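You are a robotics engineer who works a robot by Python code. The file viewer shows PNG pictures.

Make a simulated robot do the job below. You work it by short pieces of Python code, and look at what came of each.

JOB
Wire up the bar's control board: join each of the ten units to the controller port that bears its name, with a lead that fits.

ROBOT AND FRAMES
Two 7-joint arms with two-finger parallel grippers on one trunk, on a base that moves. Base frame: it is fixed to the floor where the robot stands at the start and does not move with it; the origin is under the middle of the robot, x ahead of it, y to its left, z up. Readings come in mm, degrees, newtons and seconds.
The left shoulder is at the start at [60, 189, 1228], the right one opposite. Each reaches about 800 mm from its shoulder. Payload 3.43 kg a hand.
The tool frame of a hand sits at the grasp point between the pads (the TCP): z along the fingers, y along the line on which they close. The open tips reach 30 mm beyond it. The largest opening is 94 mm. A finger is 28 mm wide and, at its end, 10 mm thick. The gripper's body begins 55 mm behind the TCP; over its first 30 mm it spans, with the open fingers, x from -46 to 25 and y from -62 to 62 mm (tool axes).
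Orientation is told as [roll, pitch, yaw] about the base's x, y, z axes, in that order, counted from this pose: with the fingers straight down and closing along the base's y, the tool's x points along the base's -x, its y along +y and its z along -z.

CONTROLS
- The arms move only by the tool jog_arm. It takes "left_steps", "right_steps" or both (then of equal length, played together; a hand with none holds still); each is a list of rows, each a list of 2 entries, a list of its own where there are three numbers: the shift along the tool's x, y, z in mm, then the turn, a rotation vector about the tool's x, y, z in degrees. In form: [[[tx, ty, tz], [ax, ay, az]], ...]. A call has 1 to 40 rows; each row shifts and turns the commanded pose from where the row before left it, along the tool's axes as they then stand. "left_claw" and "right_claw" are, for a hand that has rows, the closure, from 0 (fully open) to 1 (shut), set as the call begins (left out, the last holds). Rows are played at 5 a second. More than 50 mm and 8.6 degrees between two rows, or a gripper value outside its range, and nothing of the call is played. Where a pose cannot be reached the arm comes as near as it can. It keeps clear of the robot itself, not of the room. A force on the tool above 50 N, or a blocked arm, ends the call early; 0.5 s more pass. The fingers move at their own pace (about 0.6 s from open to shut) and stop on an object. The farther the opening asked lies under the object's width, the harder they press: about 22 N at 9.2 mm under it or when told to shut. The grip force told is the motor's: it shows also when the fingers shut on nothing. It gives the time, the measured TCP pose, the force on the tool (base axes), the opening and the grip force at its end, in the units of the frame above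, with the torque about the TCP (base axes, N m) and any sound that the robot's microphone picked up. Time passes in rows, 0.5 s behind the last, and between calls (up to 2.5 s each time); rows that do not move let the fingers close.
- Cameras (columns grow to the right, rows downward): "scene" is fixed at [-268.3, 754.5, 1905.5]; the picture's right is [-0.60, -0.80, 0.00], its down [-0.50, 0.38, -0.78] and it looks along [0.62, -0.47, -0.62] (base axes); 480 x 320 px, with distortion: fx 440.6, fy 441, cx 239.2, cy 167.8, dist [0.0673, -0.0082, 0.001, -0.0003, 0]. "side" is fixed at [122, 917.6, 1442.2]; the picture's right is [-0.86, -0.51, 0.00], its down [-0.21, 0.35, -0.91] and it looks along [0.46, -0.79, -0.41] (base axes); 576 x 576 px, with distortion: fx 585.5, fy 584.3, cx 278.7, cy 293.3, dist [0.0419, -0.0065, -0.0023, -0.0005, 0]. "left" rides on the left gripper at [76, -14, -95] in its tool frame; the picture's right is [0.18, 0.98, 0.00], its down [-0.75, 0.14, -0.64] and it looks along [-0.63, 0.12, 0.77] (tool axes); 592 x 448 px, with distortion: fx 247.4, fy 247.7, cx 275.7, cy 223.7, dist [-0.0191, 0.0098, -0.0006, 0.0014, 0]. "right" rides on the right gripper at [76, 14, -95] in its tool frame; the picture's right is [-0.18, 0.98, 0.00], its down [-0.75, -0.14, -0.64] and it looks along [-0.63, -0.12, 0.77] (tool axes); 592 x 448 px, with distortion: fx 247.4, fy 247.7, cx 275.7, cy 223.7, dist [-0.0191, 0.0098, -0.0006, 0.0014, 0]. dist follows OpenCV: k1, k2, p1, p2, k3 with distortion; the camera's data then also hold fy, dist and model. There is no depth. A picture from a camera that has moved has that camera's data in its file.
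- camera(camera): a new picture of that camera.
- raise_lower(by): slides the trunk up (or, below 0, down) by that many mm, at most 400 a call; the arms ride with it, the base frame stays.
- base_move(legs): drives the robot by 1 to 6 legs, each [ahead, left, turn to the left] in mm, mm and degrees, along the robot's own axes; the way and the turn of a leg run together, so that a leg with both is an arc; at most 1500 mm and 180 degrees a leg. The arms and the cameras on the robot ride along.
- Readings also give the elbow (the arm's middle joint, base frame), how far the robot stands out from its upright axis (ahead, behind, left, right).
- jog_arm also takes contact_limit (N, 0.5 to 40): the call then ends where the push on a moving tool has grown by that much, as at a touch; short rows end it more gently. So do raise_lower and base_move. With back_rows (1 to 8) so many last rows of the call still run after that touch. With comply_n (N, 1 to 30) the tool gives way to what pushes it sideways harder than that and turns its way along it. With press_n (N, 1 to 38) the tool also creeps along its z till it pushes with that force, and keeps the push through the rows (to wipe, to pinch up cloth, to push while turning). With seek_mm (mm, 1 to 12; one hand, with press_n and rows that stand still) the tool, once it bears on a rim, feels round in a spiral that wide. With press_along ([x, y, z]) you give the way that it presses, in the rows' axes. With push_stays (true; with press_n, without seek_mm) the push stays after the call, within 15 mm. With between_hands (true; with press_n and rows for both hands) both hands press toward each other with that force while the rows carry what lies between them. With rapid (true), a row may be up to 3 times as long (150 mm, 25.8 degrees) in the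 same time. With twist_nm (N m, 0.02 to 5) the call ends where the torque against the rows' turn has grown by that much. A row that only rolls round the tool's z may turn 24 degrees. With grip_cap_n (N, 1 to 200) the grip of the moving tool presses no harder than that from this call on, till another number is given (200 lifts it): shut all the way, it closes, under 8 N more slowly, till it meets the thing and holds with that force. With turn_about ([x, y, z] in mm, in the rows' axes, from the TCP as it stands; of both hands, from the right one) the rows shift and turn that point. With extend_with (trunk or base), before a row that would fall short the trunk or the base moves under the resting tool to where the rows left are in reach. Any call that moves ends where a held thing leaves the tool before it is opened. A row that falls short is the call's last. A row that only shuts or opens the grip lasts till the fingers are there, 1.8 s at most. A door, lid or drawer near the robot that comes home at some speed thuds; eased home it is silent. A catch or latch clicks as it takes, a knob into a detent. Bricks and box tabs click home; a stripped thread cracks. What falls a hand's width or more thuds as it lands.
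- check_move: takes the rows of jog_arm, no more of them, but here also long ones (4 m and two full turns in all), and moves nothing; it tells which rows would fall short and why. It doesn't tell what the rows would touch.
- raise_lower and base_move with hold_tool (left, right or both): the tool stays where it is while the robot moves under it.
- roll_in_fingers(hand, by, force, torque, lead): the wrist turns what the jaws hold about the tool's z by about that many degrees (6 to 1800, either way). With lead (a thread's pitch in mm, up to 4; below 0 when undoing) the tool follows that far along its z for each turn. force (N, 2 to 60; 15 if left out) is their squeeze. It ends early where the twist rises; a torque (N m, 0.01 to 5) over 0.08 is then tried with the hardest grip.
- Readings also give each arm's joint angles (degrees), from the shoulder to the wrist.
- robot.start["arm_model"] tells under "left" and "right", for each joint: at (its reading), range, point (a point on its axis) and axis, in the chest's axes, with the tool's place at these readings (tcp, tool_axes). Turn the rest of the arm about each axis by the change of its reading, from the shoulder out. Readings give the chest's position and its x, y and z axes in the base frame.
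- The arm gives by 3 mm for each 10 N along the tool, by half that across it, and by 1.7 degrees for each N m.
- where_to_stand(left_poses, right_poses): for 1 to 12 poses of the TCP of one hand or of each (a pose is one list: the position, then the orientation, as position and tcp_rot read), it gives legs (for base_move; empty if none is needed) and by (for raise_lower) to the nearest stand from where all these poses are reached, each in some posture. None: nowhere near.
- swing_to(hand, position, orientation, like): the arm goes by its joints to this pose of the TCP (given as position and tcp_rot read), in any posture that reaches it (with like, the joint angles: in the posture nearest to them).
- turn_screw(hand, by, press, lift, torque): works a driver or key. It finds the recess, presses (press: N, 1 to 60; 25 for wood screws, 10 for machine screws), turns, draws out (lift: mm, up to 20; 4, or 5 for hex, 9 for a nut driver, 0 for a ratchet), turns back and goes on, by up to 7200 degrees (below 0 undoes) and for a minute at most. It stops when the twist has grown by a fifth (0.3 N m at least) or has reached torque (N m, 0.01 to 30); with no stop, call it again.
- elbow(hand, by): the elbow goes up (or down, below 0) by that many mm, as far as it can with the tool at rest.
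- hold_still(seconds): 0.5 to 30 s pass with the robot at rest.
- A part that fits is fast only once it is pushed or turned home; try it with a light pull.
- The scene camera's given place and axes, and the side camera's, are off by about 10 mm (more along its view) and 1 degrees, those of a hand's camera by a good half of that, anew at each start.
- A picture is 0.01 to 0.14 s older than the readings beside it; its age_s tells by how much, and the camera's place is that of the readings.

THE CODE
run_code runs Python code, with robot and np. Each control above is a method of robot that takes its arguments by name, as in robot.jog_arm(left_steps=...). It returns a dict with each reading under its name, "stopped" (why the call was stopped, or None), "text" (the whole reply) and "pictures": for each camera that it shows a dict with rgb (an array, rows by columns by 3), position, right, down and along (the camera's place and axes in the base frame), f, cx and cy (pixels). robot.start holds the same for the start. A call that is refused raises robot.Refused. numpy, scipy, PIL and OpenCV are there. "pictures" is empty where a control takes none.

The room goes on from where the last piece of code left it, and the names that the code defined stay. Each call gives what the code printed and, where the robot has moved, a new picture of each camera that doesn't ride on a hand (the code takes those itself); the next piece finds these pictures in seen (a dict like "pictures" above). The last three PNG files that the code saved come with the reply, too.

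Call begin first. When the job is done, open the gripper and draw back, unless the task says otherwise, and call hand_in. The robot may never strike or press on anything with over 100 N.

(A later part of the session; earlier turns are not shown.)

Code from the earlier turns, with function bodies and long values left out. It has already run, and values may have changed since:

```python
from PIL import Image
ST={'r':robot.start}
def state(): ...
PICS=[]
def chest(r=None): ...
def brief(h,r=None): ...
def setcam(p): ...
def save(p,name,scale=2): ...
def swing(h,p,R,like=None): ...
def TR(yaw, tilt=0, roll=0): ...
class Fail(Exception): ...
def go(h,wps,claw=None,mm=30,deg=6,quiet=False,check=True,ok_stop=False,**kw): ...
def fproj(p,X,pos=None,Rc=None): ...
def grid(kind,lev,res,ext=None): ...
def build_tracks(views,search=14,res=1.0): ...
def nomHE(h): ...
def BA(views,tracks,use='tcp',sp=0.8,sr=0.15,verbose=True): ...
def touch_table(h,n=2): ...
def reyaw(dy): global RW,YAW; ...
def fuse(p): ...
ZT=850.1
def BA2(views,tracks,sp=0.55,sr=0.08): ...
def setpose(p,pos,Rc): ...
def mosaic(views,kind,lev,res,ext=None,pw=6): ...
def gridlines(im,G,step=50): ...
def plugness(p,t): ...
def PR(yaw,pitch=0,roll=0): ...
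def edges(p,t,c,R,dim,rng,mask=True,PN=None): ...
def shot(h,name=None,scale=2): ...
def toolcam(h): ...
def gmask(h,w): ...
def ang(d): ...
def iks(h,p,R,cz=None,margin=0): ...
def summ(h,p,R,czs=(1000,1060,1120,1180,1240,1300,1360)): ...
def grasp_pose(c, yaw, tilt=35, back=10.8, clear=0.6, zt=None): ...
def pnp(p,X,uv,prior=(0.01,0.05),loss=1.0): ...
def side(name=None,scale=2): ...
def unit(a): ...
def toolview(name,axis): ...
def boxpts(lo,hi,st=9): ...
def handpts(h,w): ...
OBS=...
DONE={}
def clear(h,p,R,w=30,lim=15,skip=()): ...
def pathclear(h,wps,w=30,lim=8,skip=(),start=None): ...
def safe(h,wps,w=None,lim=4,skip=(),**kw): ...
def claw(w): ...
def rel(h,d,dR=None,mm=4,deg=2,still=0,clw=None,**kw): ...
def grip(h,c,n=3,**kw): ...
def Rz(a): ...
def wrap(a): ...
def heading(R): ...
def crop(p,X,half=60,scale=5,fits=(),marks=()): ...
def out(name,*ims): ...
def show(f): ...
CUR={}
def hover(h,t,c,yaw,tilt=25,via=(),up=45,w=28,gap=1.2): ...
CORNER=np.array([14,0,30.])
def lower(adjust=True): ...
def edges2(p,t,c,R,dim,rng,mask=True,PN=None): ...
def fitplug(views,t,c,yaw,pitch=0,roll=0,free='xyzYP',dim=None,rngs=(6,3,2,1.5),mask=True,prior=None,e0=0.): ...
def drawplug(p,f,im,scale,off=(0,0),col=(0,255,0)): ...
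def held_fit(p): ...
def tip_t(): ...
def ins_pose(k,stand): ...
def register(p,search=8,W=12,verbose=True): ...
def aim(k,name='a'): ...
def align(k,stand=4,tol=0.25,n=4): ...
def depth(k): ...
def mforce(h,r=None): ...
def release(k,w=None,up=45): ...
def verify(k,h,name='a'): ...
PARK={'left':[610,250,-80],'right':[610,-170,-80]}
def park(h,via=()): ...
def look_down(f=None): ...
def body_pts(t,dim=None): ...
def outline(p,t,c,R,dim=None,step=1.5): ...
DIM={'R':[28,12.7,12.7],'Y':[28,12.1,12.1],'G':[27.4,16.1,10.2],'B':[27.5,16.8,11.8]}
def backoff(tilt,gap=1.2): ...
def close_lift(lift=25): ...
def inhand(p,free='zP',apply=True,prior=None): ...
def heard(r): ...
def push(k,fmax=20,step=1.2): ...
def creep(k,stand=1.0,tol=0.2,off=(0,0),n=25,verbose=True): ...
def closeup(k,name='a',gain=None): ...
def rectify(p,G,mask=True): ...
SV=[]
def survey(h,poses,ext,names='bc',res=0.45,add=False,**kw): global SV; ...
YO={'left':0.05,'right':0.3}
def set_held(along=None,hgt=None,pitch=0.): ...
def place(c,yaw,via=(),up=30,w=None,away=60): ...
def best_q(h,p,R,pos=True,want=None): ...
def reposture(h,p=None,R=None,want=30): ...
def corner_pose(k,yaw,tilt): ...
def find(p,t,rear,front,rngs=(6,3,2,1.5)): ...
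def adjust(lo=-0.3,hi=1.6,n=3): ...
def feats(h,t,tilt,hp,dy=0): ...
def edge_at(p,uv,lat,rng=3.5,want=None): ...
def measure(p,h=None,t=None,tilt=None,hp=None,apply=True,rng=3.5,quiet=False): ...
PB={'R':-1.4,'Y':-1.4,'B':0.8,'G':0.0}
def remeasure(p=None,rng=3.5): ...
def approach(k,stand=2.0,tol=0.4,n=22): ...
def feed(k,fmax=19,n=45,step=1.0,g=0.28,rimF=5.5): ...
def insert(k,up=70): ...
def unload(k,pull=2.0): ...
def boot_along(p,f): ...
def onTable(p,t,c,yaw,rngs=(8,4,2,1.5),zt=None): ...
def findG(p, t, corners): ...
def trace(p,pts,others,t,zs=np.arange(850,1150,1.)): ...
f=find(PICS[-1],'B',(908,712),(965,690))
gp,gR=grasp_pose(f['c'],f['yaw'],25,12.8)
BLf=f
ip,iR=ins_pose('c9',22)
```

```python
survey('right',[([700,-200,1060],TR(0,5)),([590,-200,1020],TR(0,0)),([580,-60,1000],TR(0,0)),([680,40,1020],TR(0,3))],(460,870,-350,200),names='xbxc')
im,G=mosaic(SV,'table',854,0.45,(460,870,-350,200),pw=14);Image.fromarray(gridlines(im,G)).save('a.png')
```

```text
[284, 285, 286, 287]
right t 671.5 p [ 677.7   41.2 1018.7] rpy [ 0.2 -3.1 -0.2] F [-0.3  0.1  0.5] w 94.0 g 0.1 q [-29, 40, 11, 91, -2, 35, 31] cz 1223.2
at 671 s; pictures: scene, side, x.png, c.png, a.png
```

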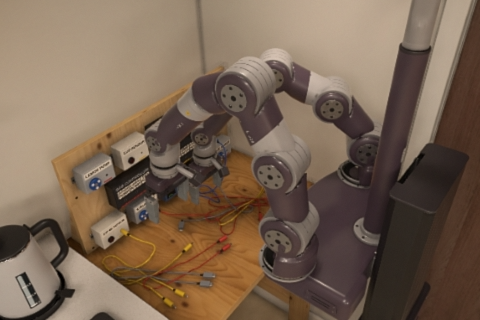

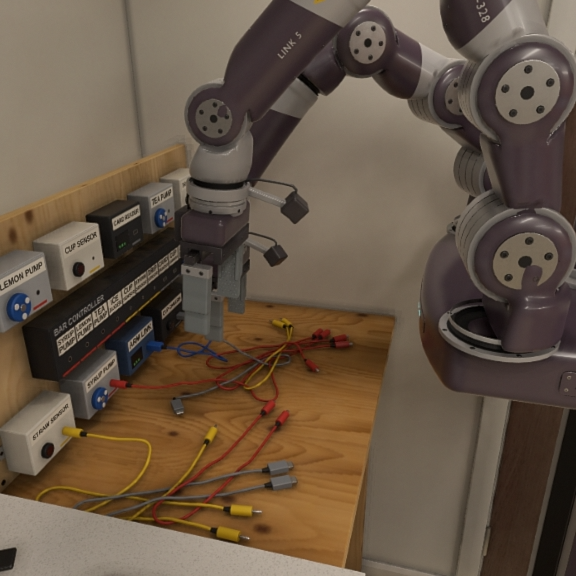

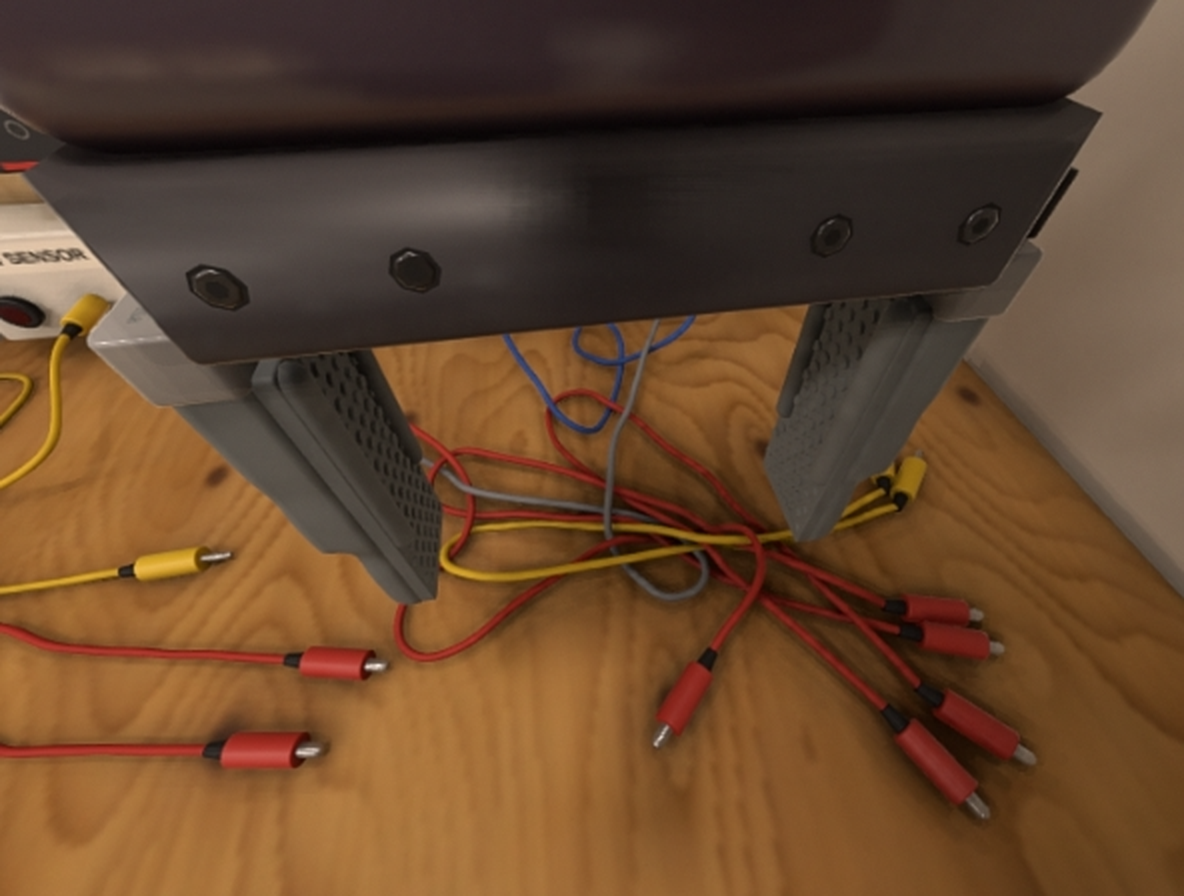

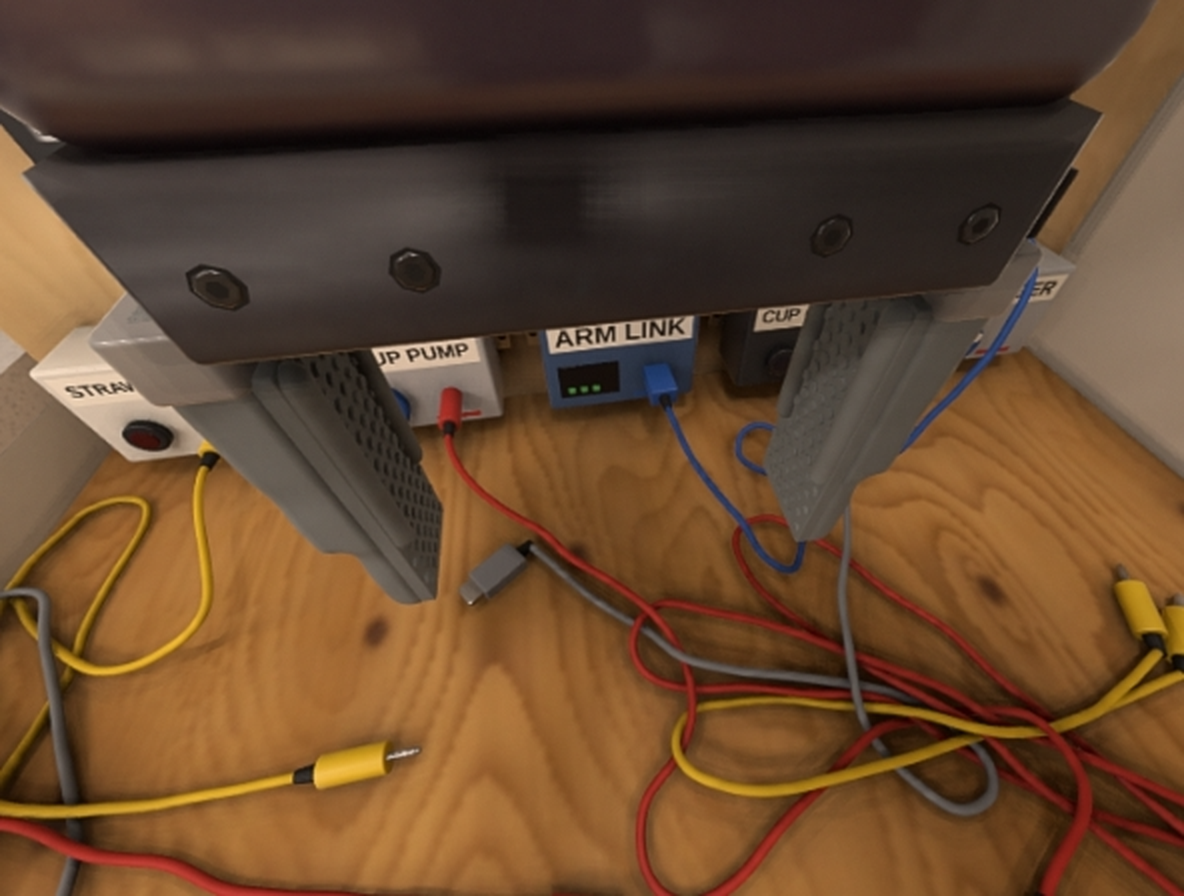

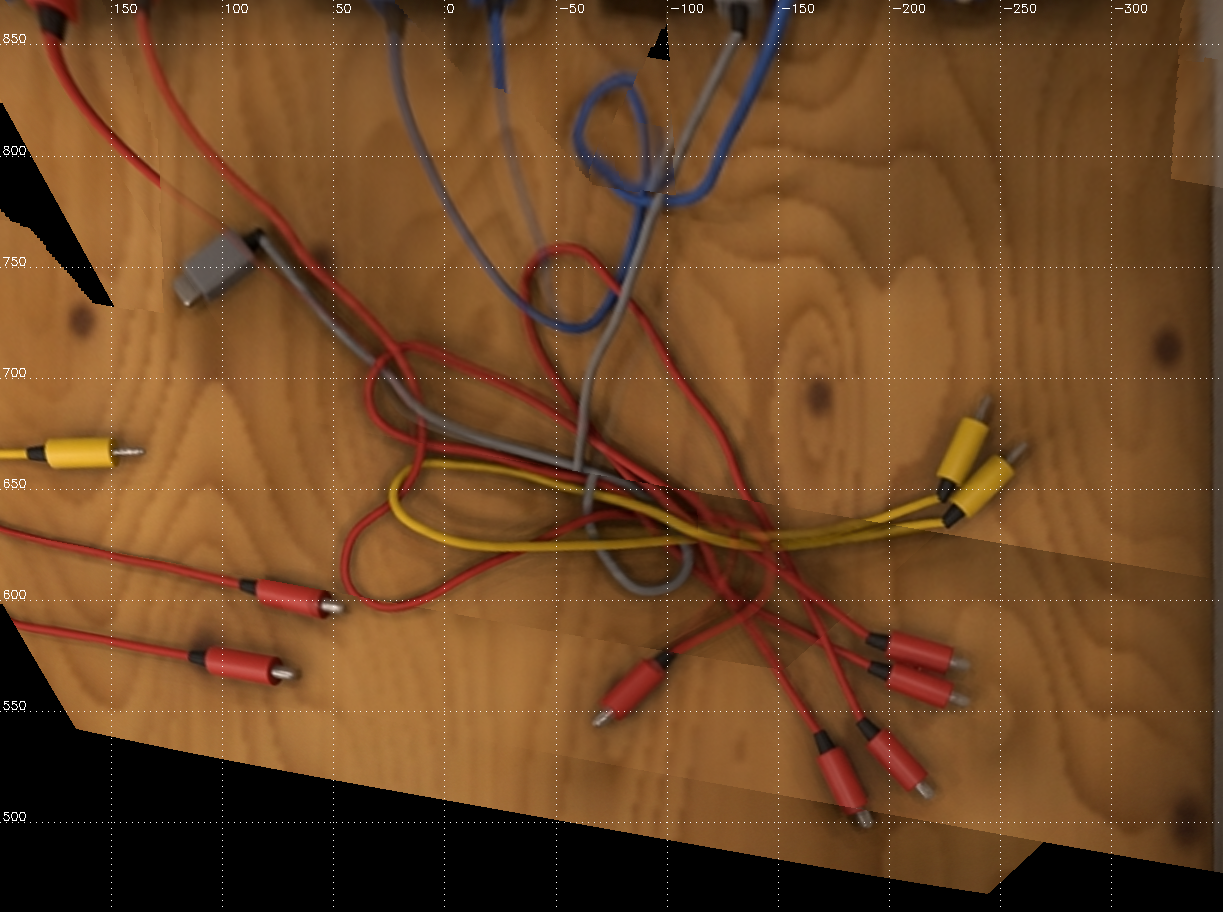

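```python
import inspect
print(DIM,PB,YO,CORNER,OBS,DONE)
im,G=mosaic(SV,'table',854,0.45,(440,870,-345,370),pw=14);Image.fromarray(gridlines(im,G)).save('a.png')
```

```text
{'R': [28, 12.1, 12.1], 'Y': [28, 12.1, 12.1], 'G': [27.6, 16.1, 10.0], 'B': [27.6, 16.2, 11.2]} {'R': -1.4, 'Y': -1.4, 'B': 0.8, 'G': 0.0} {'left': 0.05, 'right': 0.3} [14.  0. 30.] {'table': ([432, -345, 820], [940, 367, 850]), 'wall': ([100, -500, 0], [1100, -346, 2500]), 'counter': ([400, 378, 0], [1100, 1500, 922]), 'kettle': ([735, 385, 920], [980, 650, 1190]), 'scale': ([440, 450, 920], [660, 650, 950]), 'board': ([905, -330, 850], [960, 350, 1225]), 'ctrl': ([np.float64(857.3220545088044), -221, 977], [910, 245, 1061]), 'backwall': ([960, -500, 0], [1100, 1500, 2500]), 'shelf': ([720, 300, 1380], [1000, 1500, 1600]), 'ub0': ([np.float64(857.3220545088044), 226, 874], [910, 325, 945]), 'ut0': ([np.float64(857.3220545088044), 226, 1096], [910, 325, 1168]), 'ub1': ([np.float64(857.3220545088044), 94, 874], [910, 193, 945]), 'ut1': ([np.float64(857.3220545088044), 94, 1096], [910, 193, 1168]), 'ub2': ([np.float64(857.3220545088044), -38, 874], [910, 61, 945]), 'ut2': ([np.float64(857.3220545088044), -38, 1096], [910, 61, 1168]), 'ub3': ([np.float64(857.3220545088044), -170, 874], [910, -71, 945]), 'ut3': ([np.float64(857.3220545088044), -170, 1096], [910, -71, 1168]), 'ub4': ([np.float64(857.3220545088044), -302, 874], [910, -203, 945]), 'ut4': ([np.float64(857.3220545088044), -302, 1096], [910, -203, 1168]), 'discb1': ([np.float64(842.3220545088044), np.float64(146.95), np.float64(875.9)], [np.float64(857.3220545088044), np.float64(185.95), np.float64(915.9)]), 'discb4': ([np.float64(842.3220545088044), np.float64(-249.2), np.float64(875.9)], [np.float64(857.3220545088044), np.float64(-210.2),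 np.float64(915.9)]), 'disct0': ([np.float64(842.3220545088044), np.float64(279.1), np.float64(1099.15)], [np.float64(857.3220545088044), np.float64(318.1), np.float64(1139.15)]), 'disct3': ([np.float64(842.3220545088044), np.float64(-117.35), np.float64(1099.15)], [np.float64(857.3220545088044), np.float64(-78.35), np.float64(1139.15)]), 'lensb0': ([np.float64(845.3220545088044), np.float64(285.03), np.float64(882.9)], [np.float64(857.3220545088044), np.float64(311.03), np.float64(908.9)]), 'lensb3': ([np.float64(845.3220545088044), np.float64(-111.36000000000001), np.float64(882.9)], [np.float64(857.3220545088044), np.float64(-85.36000000000001), np.float64(908.9)]), 'lenst1': ([np.float64(845.3220545088044), np.float64(152.9), np.float64(1106.15)], [np.float64(857.3220545088044), np.float64(178.9), np.float64(1132.15)]), 'lenst4': ([np.float64(845.3220545088044), np.float64(-243.10000000000002), np.float64(1106.15)], [np.float64(857.3220545088044), np.float64(-217.10000000000002), np.float64(1132.15)])} {'b0': 'YB1', 'b2': 'BL2', 'b1': 'RB1', 'b3': 'GB2', 'c9': 'BL1'}
at 671 s; pictures: a.png
```

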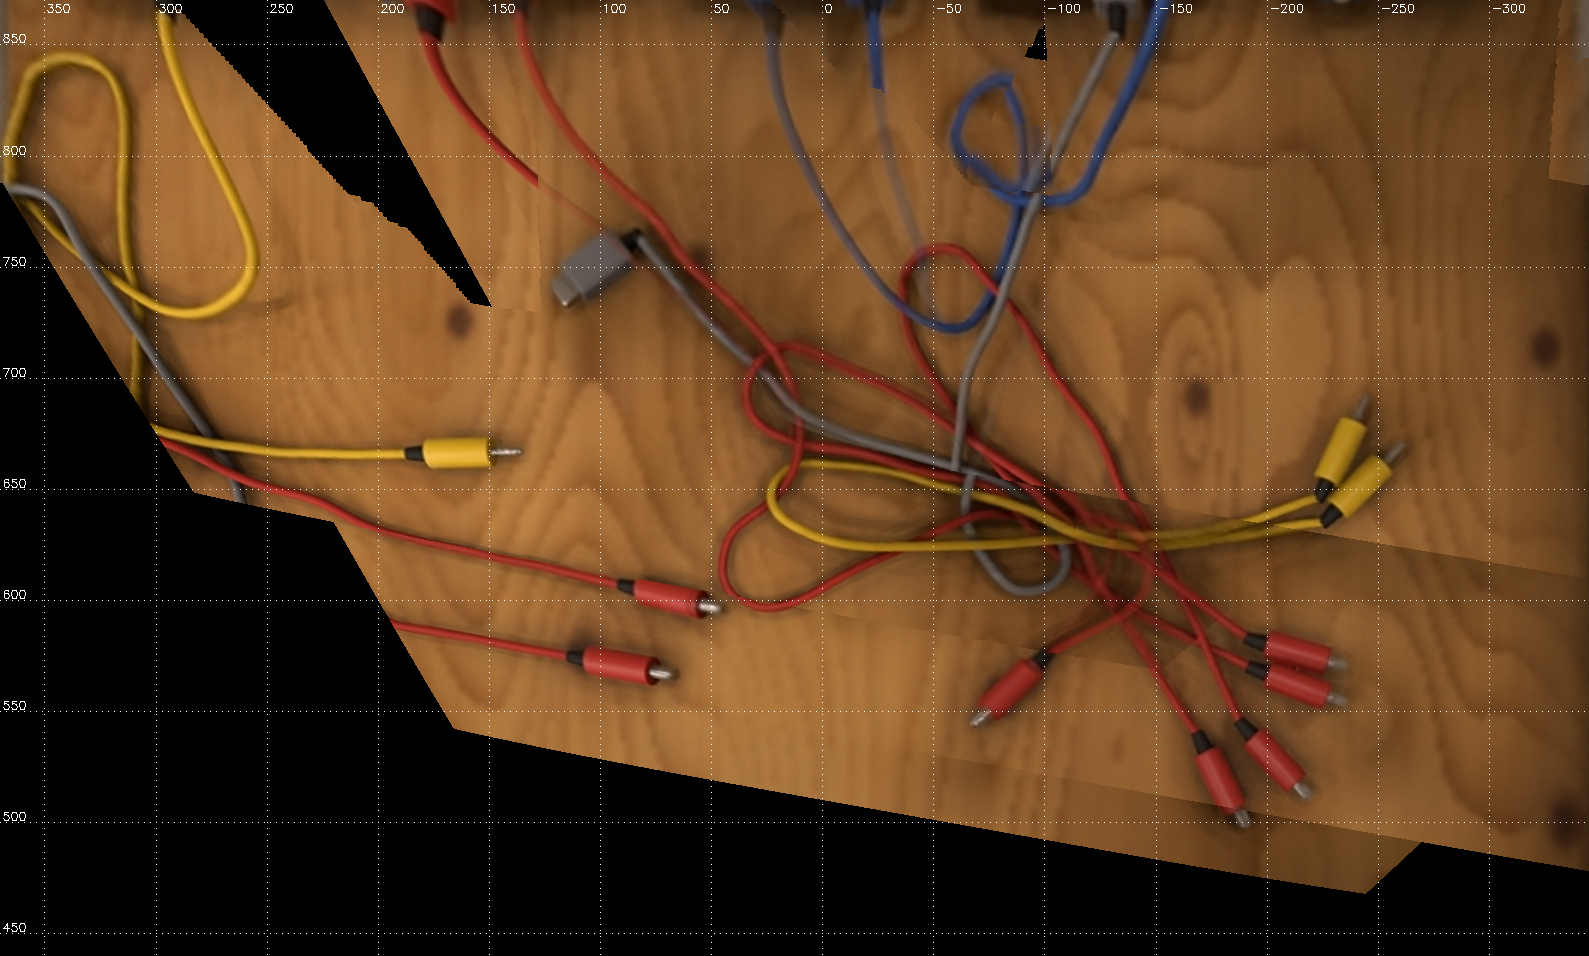

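```python
for i,n in zip((285,286,287),'abc'): save(PICS[i],n); print(PICS[i]['tp'].round())
```

```text
[ 589. -199. 1020.]
[ 583.  -61. 1000.]
[ 678.   41. 1018.]
at 671 s; pictures: a.png, b.png, c.png
```

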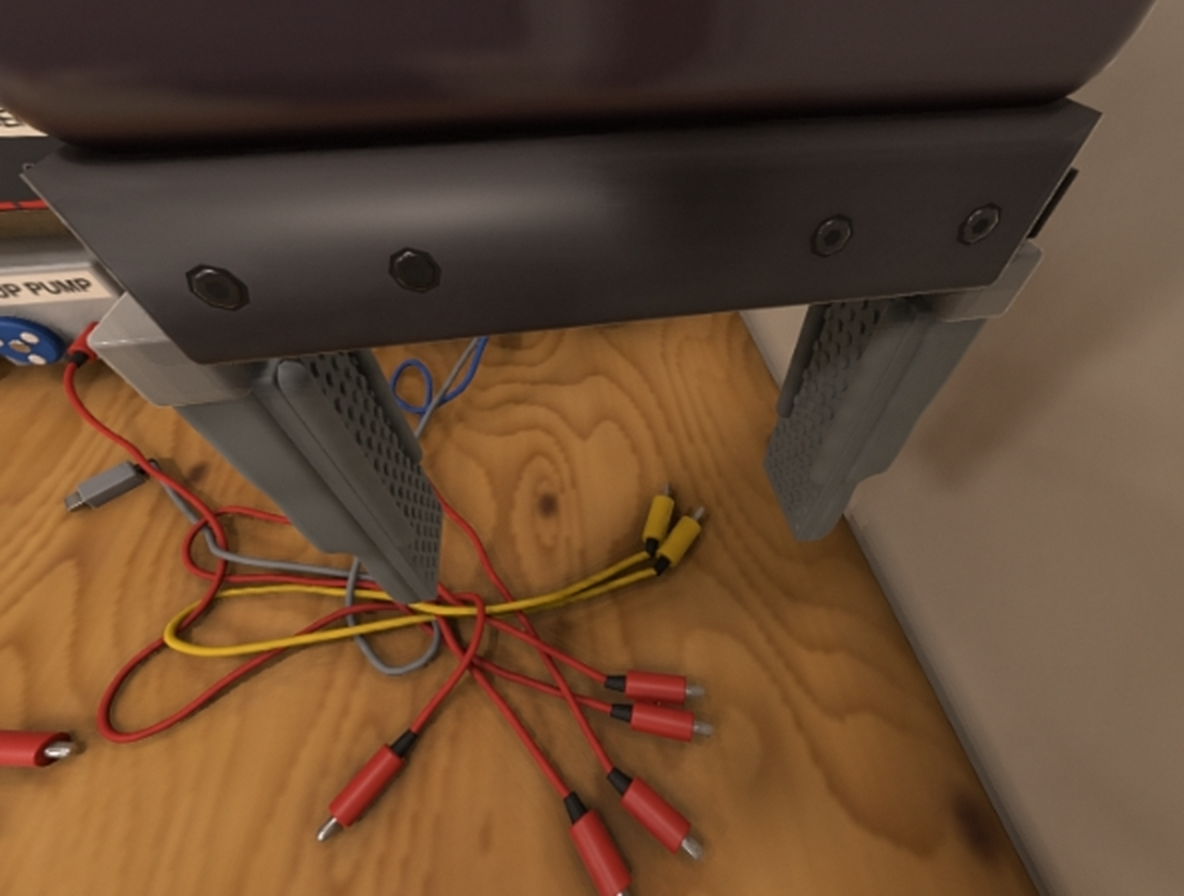

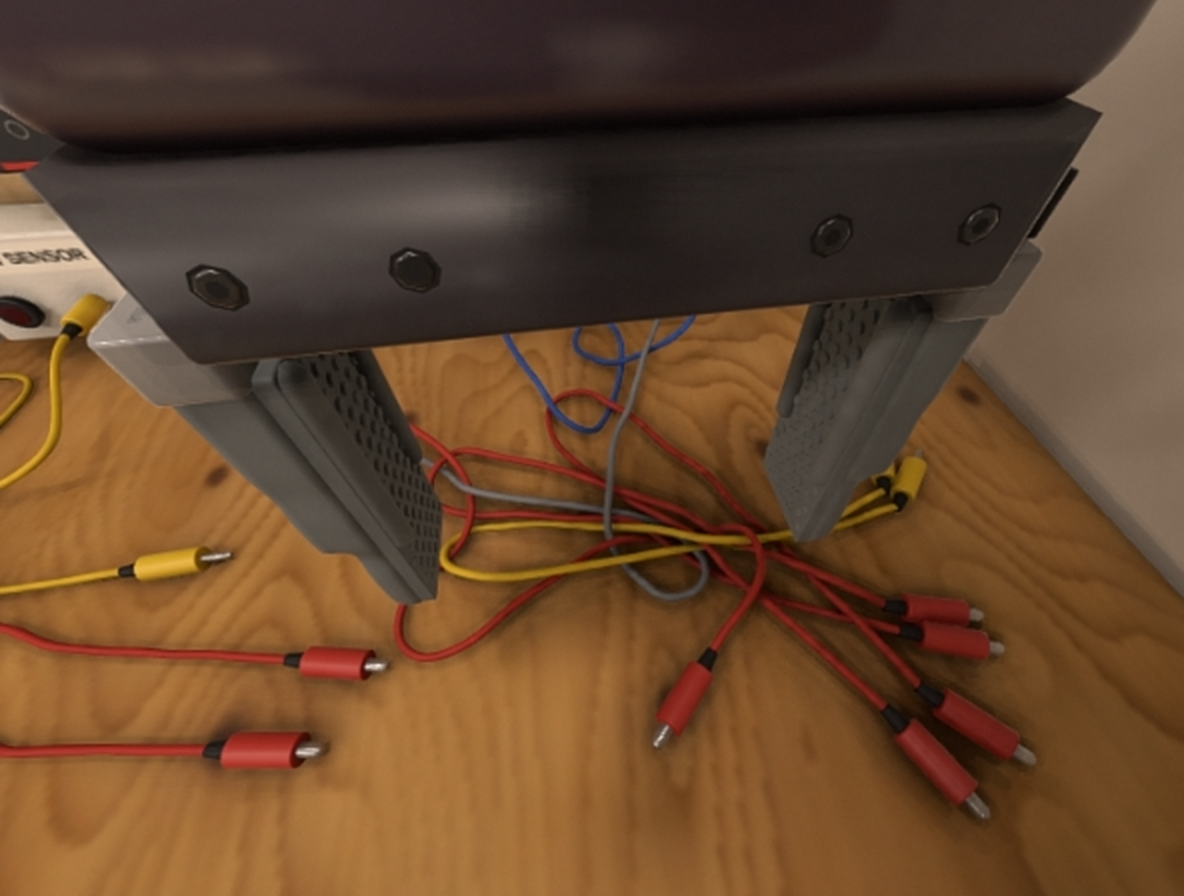

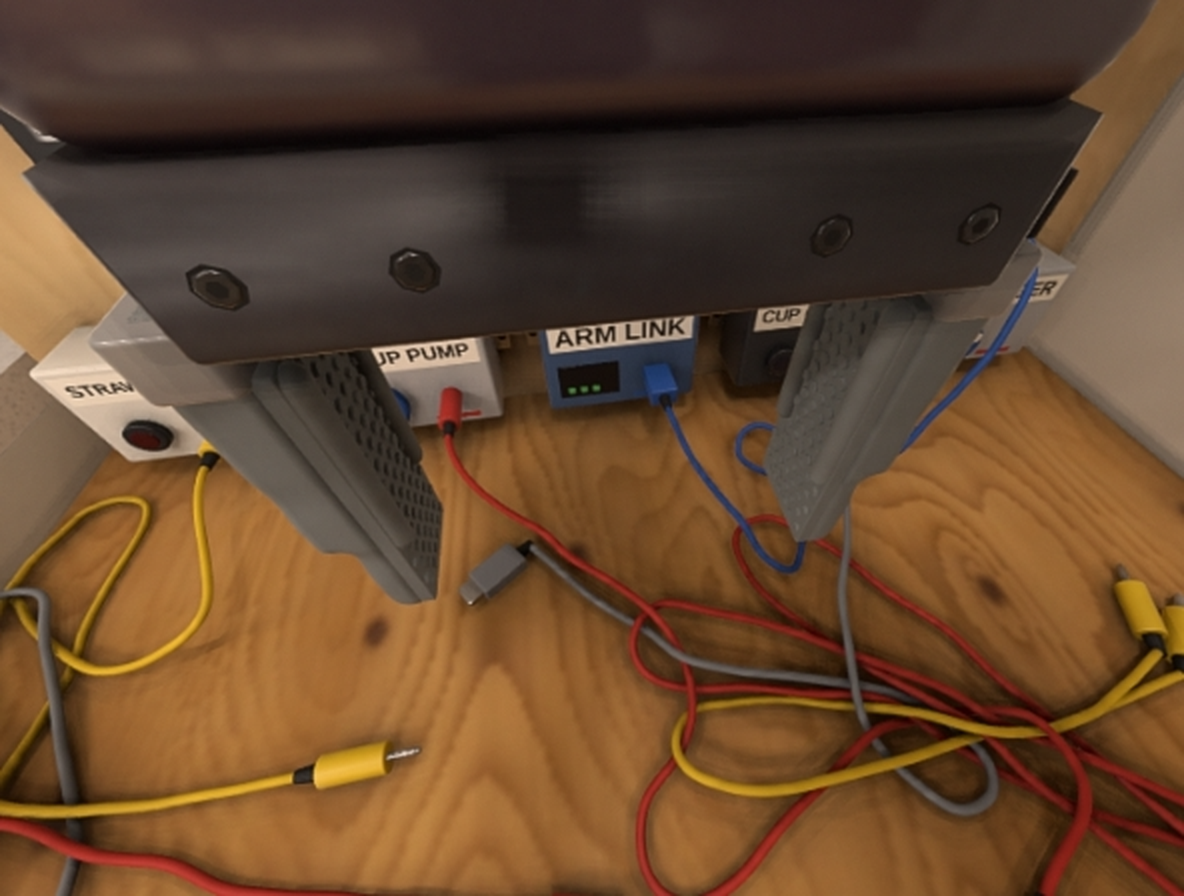

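```python
state();print(chest()[0],ST['r']['right_joint angles'],ST['r']['left_joint angles'])
for h in('right','left'):
    for yaw,tilt,c in((124,0,(749,102)),(124,8,(749,102)),(-56,0,(749,102)),(-56,10,(749,102)),(55,0,(720,100)),(-125,0,(720,100)),(55,25,(720,100)),(30,25,(720,100))):
        gp,gR=grasp_pose(c,yaw,tilt,backoff(tilt,1.2) if tilt>10 else 14,0)
        print(h,yaw,tilt,summ(h,gp,gR,(1120,1180,1240,1300)),clear(h,gp+[0,0,1],gR,26))
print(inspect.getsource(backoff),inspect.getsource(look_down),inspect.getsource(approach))
print([ (j['range']) for j in robot.start['arm_model']['right']['joints']] if 'joints' in robot.start['arm_model']['right'] else robot.start['arm_model']['right'])
```

```text
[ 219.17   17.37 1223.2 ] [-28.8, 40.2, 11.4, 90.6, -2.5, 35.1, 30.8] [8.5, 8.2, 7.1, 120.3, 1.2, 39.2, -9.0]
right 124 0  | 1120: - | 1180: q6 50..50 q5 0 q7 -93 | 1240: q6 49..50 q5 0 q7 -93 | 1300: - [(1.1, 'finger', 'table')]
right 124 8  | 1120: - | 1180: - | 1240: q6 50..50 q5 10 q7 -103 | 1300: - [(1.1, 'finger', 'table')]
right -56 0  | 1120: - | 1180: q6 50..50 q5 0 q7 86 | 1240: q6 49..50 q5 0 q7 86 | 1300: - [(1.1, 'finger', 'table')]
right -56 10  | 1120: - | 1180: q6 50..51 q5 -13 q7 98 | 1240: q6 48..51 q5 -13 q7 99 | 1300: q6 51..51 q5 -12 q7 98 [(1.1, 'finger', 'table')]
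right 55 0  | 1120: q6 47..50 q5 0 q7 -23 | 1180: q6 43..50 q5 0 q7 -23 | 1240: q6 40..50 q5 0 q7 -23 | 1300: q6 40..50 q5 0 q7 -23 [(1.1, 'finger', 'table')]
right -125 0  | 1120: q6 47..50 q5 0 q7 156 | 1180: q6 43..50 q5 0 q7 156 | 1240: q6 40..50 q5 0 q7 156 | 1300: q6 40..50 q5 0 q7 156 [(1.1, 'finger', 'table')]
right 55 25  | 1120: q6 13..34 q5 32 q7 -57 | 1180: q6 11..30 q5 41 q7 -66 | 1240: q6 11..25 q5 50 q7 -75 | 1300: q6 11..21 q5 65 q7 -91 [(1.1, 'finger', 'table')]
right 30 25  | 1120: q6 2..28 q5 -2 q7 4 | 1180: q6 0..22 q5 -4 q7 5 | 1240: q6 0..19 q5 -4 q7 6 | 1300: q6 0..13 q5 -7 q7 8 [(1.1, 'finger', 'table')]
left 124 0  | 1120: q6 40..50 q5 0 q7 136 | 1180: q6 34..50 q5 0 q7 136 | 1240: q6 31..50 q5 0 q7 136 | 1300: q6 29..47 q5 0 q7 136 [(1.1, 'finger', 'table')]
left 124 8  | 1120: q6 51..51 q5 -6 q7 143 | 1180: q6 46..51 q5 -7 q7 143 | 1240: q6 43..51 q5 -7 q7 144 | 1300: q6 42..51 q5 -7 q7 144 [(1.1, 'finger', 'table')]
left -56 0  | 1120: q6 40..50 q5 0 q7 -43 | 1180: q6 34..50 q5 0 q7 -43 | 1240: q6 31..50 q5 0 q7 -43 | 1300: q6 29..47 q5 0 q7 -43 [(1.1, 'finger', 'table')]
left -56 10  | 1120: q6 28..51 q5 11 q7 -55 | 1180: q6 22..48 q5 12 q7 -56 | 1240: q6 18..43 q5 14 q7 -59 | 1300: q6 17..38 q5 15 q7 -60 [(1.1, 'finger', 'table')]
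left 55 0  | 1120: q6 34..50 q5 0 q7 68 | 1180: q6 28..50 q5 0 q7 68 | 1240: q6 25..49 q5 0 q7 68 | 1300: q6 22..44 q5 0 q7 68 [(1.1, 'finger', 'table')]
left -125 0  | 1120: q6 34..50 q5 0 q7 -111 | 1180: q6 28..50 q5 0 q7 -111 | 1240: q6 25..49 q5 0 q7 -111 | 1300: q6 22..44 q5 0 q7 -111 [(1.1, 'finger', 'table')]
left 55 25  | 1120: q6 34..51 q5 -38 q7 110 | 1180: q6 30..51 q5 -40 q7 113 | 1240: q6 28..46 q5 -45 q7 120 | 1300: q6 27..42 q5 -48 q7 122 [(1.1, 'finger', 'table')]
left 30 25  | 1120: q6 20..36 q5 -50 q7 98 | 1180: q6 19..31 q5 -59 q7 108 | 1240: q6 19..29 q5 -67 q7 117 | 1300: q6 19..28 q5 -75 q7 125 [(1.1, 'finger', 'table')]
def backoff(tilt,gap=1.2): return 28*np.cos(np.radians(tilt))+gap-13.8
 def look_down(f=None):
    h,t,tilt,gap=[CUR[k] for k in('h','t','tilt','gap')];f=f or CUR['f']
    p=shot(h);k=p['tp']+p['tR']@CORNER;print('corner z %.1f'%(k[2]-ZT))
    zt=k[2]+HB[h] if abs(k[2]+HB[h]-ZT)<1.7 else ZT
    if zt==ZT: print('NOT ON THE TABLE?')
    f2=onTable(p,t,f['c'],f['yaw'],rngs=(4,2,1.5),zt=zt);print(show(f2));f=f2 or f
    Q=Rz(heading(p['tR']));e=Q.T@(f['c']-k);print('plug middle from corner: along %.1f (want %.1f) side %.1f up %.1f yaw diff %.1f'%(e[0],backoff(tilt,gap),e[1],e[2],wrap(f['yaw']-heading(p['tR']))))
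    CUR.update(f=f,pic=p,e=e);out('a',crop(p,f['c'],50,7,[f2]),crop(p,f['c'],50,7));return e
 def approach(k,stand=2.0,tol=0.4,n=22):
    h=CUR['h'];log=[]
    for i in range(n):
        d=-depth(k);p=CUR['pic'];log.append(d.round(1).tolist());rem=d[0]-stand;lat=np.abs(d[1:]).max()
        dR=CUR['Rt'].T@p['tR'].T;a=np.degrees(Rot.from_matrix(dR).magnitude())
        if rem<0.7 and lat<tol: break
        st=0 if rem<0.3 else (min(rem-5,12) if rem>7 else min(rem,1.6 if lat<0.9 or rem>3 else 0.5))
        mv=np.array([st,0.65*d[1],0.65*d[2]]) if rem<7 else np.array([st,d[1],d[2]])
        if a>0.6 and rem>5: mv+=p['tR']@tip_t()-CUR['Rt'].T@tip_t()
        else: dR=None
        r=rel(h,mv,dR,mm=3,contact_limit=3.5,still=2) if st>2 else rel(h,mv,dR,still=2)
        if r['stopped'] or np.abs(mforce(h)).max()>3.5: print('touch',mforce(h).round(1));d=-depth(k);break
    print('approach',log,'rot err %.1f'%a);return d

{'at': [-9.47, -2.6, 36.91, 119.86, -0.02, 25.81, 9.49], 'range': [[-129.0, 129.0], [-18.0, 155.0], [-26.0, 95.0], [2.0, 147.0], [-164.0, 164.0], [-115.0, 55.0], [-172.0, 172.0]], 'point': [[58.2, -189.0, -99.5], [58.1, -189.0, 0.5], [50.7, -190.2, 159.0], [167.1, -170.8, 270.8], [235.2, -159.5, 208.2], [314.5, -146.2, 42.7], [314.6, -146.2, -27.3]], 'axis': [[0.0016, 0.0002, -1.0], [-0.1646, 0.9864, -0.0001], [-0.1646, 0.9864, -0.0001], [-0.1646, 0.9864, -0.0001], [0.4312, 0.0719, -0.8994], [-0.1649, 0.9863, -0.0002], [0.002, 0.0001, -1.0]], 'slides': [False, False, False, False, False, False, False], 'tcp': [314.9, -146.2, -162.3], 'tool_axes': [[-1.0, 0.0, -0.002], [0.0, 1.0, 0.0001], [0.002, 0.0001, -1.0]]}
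at 672 s; pictures: scene, side
```

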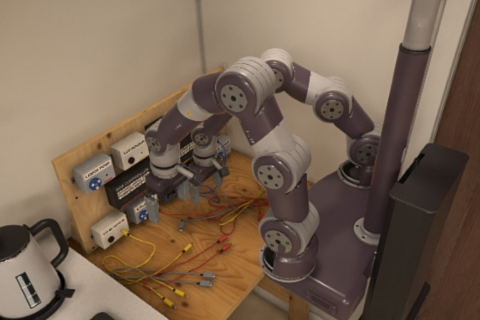

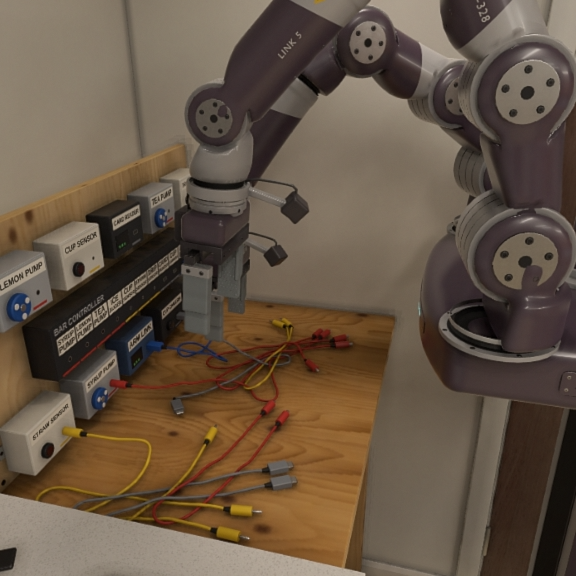

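```python
print(PARK)
park('right')
def vpose(c,ty,tilt=0,up=0,along=0):
    R=TR(ty,tilt);a=Rz(ty)[:,0]
    k=np.array([c[0],c[1],ZT+up+14*abs(np.sin(np.radians(tilt)))])+along*a
    return k-R@np.array([0,0,30.]),R
def vhover(h,t,c,yaw,rev=False,w=26,tilt=0,via=(),up=45,fit=True):
    ty=wrap(yaw+180*rev);gp,gR=vpose(c,ty,tilt);print('clear',clear(h,gp+[0,0,1],gR,w))
    safe(h,list(via)+[(gp+[0,0,up],gR)],claw=claw(w),mm=25,contact_limit=None) if False else safe(h,list(via)+[(gp+[0,0,up],gR)],claw=claw(w),mm=25)
    state();p=shot(h);f=onTable(p,t,c,yaw) if fit else None;print(show(f))
    CUR.update(h=h,t=t,tilt=tilt,f=f or dict(t=t,c=np.array([c[0],c[1],856.]),yaw=yaw,pitch=0,roll=0,dim=DIM[t]),w=w,pic=p,rev=rev)
    out('a',crop(p,CUR['f']['c'],70,5,[CUR['f']]));save(p,'b');return f
f=vhover('left','G',(749,102),124,rev=True,via=[((690,140,1040),TR(-30,0))])
print(ST['r']['left_joint angles'])
```

```text
{'left': [610, 250, -80], 'right': [610, -170, -80]}
right t 674.2 p [ 609.3 -167.3 1145. ] rpy [ 0.1 -5.1  0.3] F [-0.6 -0.   0.5] w 94.0 g 0.0 q [-1, 6, 12, 118, 0, 38, 1] cz 1222.7 
clear [(1.1, 'finger', 'table')]
left t 677.6 p [748.2 102.2 925.2] rpy [  0.    0.2 -56.1] F [-0.3  0.1 -0.6] w 26.4 g 0.1 q [-12, 59, 9, 77, 0, 34, -44] cz 1223.6 
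c [751.9 101.  855.1] yaw 127.1 pitch 0.0 rms 0.33 n [(288, 0.85)]
[-12.3, 58.6, 9.4, 77.4, 0.0, 34.4, -43.5]
at 678 s; pictures: scene, side, a.png, b.png
```

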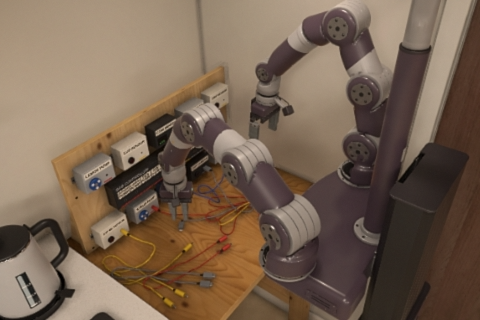

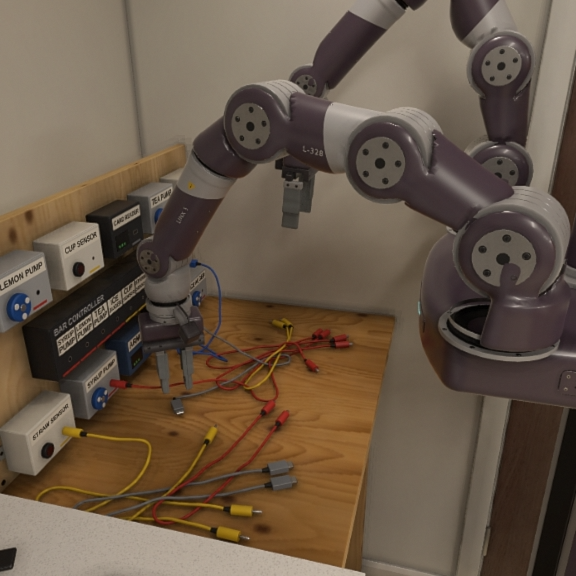

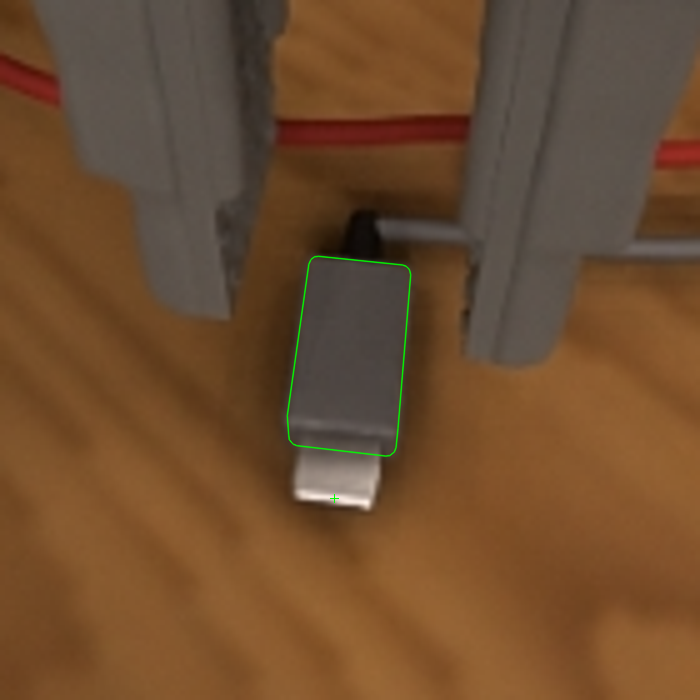

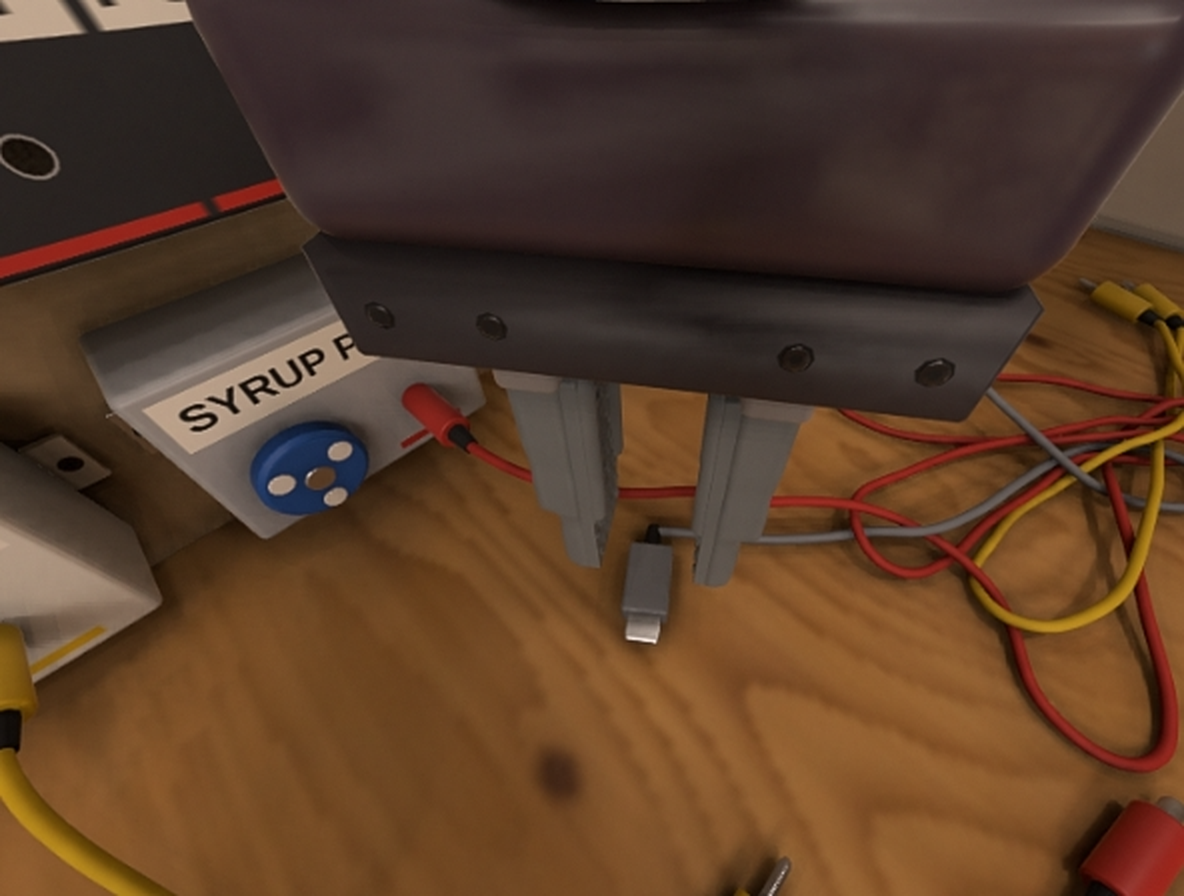

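```python
def vlower(along=0,refit=True):
    h,t,tilt,f,rev=[CUR[k] for k in('h','t','tilt','f','rev')];p=CUR['pic']
    gp,gR=vpose(f['c'],wrap(f['yaw']+180*rev),tilt,0,along);rel(h,gp+[0,0,17]-p['tp'],gR@p['tR'].T,mm=10,deg=3)
    state();p=shot(h)
    if refit: f=onTable(p,t,f['c'],f['yaw'],rngs=(4,2,1.5)) or f;print('17 up',show(f))
    gp,gR=vpose(f['c'],wrap(f['yaw']+180*rev),tilt,0,along);d=gp-p['tp'];rel(h,[d[0],d[1],0])
    r=rel(h,[0,0,d[2]+4],mm=3,contact_limit=4)
    if not r['stopped']: r=rel(h,[0,0,-8],mm=0.7,contact_limit=2.5)
    brief(h);state();p=shot(h);print('tip z',(p['tp']+p['tR']@[0,0,30]-[0,0,ZT]).round(1))
    CUR.update(f=f,pic=p);out('a',crop(p,f['c'],50,7,[f]),crop(p,f['c'],50,7))
def vclose(lift=20):
    h,t,f=CUR['h'],CUR['t'],CUR['f'];p0=CUR['pic'];rel(h,[0,0,0.8]);grip(h,1.0,6);brief(h)
    if abs(ST['r'][h+'_width']-DIM[t][1])>1.8: raise Fail('width')
    ct=p0['tR'].T@(f['c']-p0['tp']);ct[1]=0;CUR['ct']=ct;CUR['Rt']=p0['tR'].T@Rz(heading(p0['tR'])+180*CUR['rev'])
    rel(h,[0,0,lift],mm=3,contact_limit=4);state();brief(h);p2=shot(h);f=held_fit(p2);CUR['pic']=p2
    out('c',crop(p2,f['c'],50,7,[f]),crop(p2,f['c'],50,7));save(p2,'b')
vlower(along=-1);vclose(12)
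```

```text
17 up c [751.6 100.8 855.1] yaw 126.4 pitch 0.0 rms 0.47 n [(289, 0.85)]
left t 683.9 p [751.6 100.3 880.3] rpy [  0.3   0.3 -52.9] F [0.  0.5 0. ] w 26.4 g 0.1 q [-12, 65, 10, 72, -1, 32, -40] cz 1223.5 STOP: stopped in row 9 (left hand): the force on the tool changed by as much as was asked; the commanded pose now lies on the row's line, as far along as the tool got
tip z [751.4 101.5   0.3]
left t 687.2 p [751.1 100.9 881. ] rpy [  0.2   0.4 -52.9] F [-0.2  0.3  0.9] w 16.1 g 22.3 q [-12, 65, 10, 72, -1, 33, -40] cz 1223.5 
left t 689.0 p [751.3 100.8 894.1] rpy [  0.1   0.3 -52.9] F [ 0.7 -0.2 -0.3] w 16.1 g 22.0 q [-12, 64, 10, 73, -1, 33, -40] cz 1223.5
at 689 s; pictures: scene, side, a.png, c.png, b.png
```

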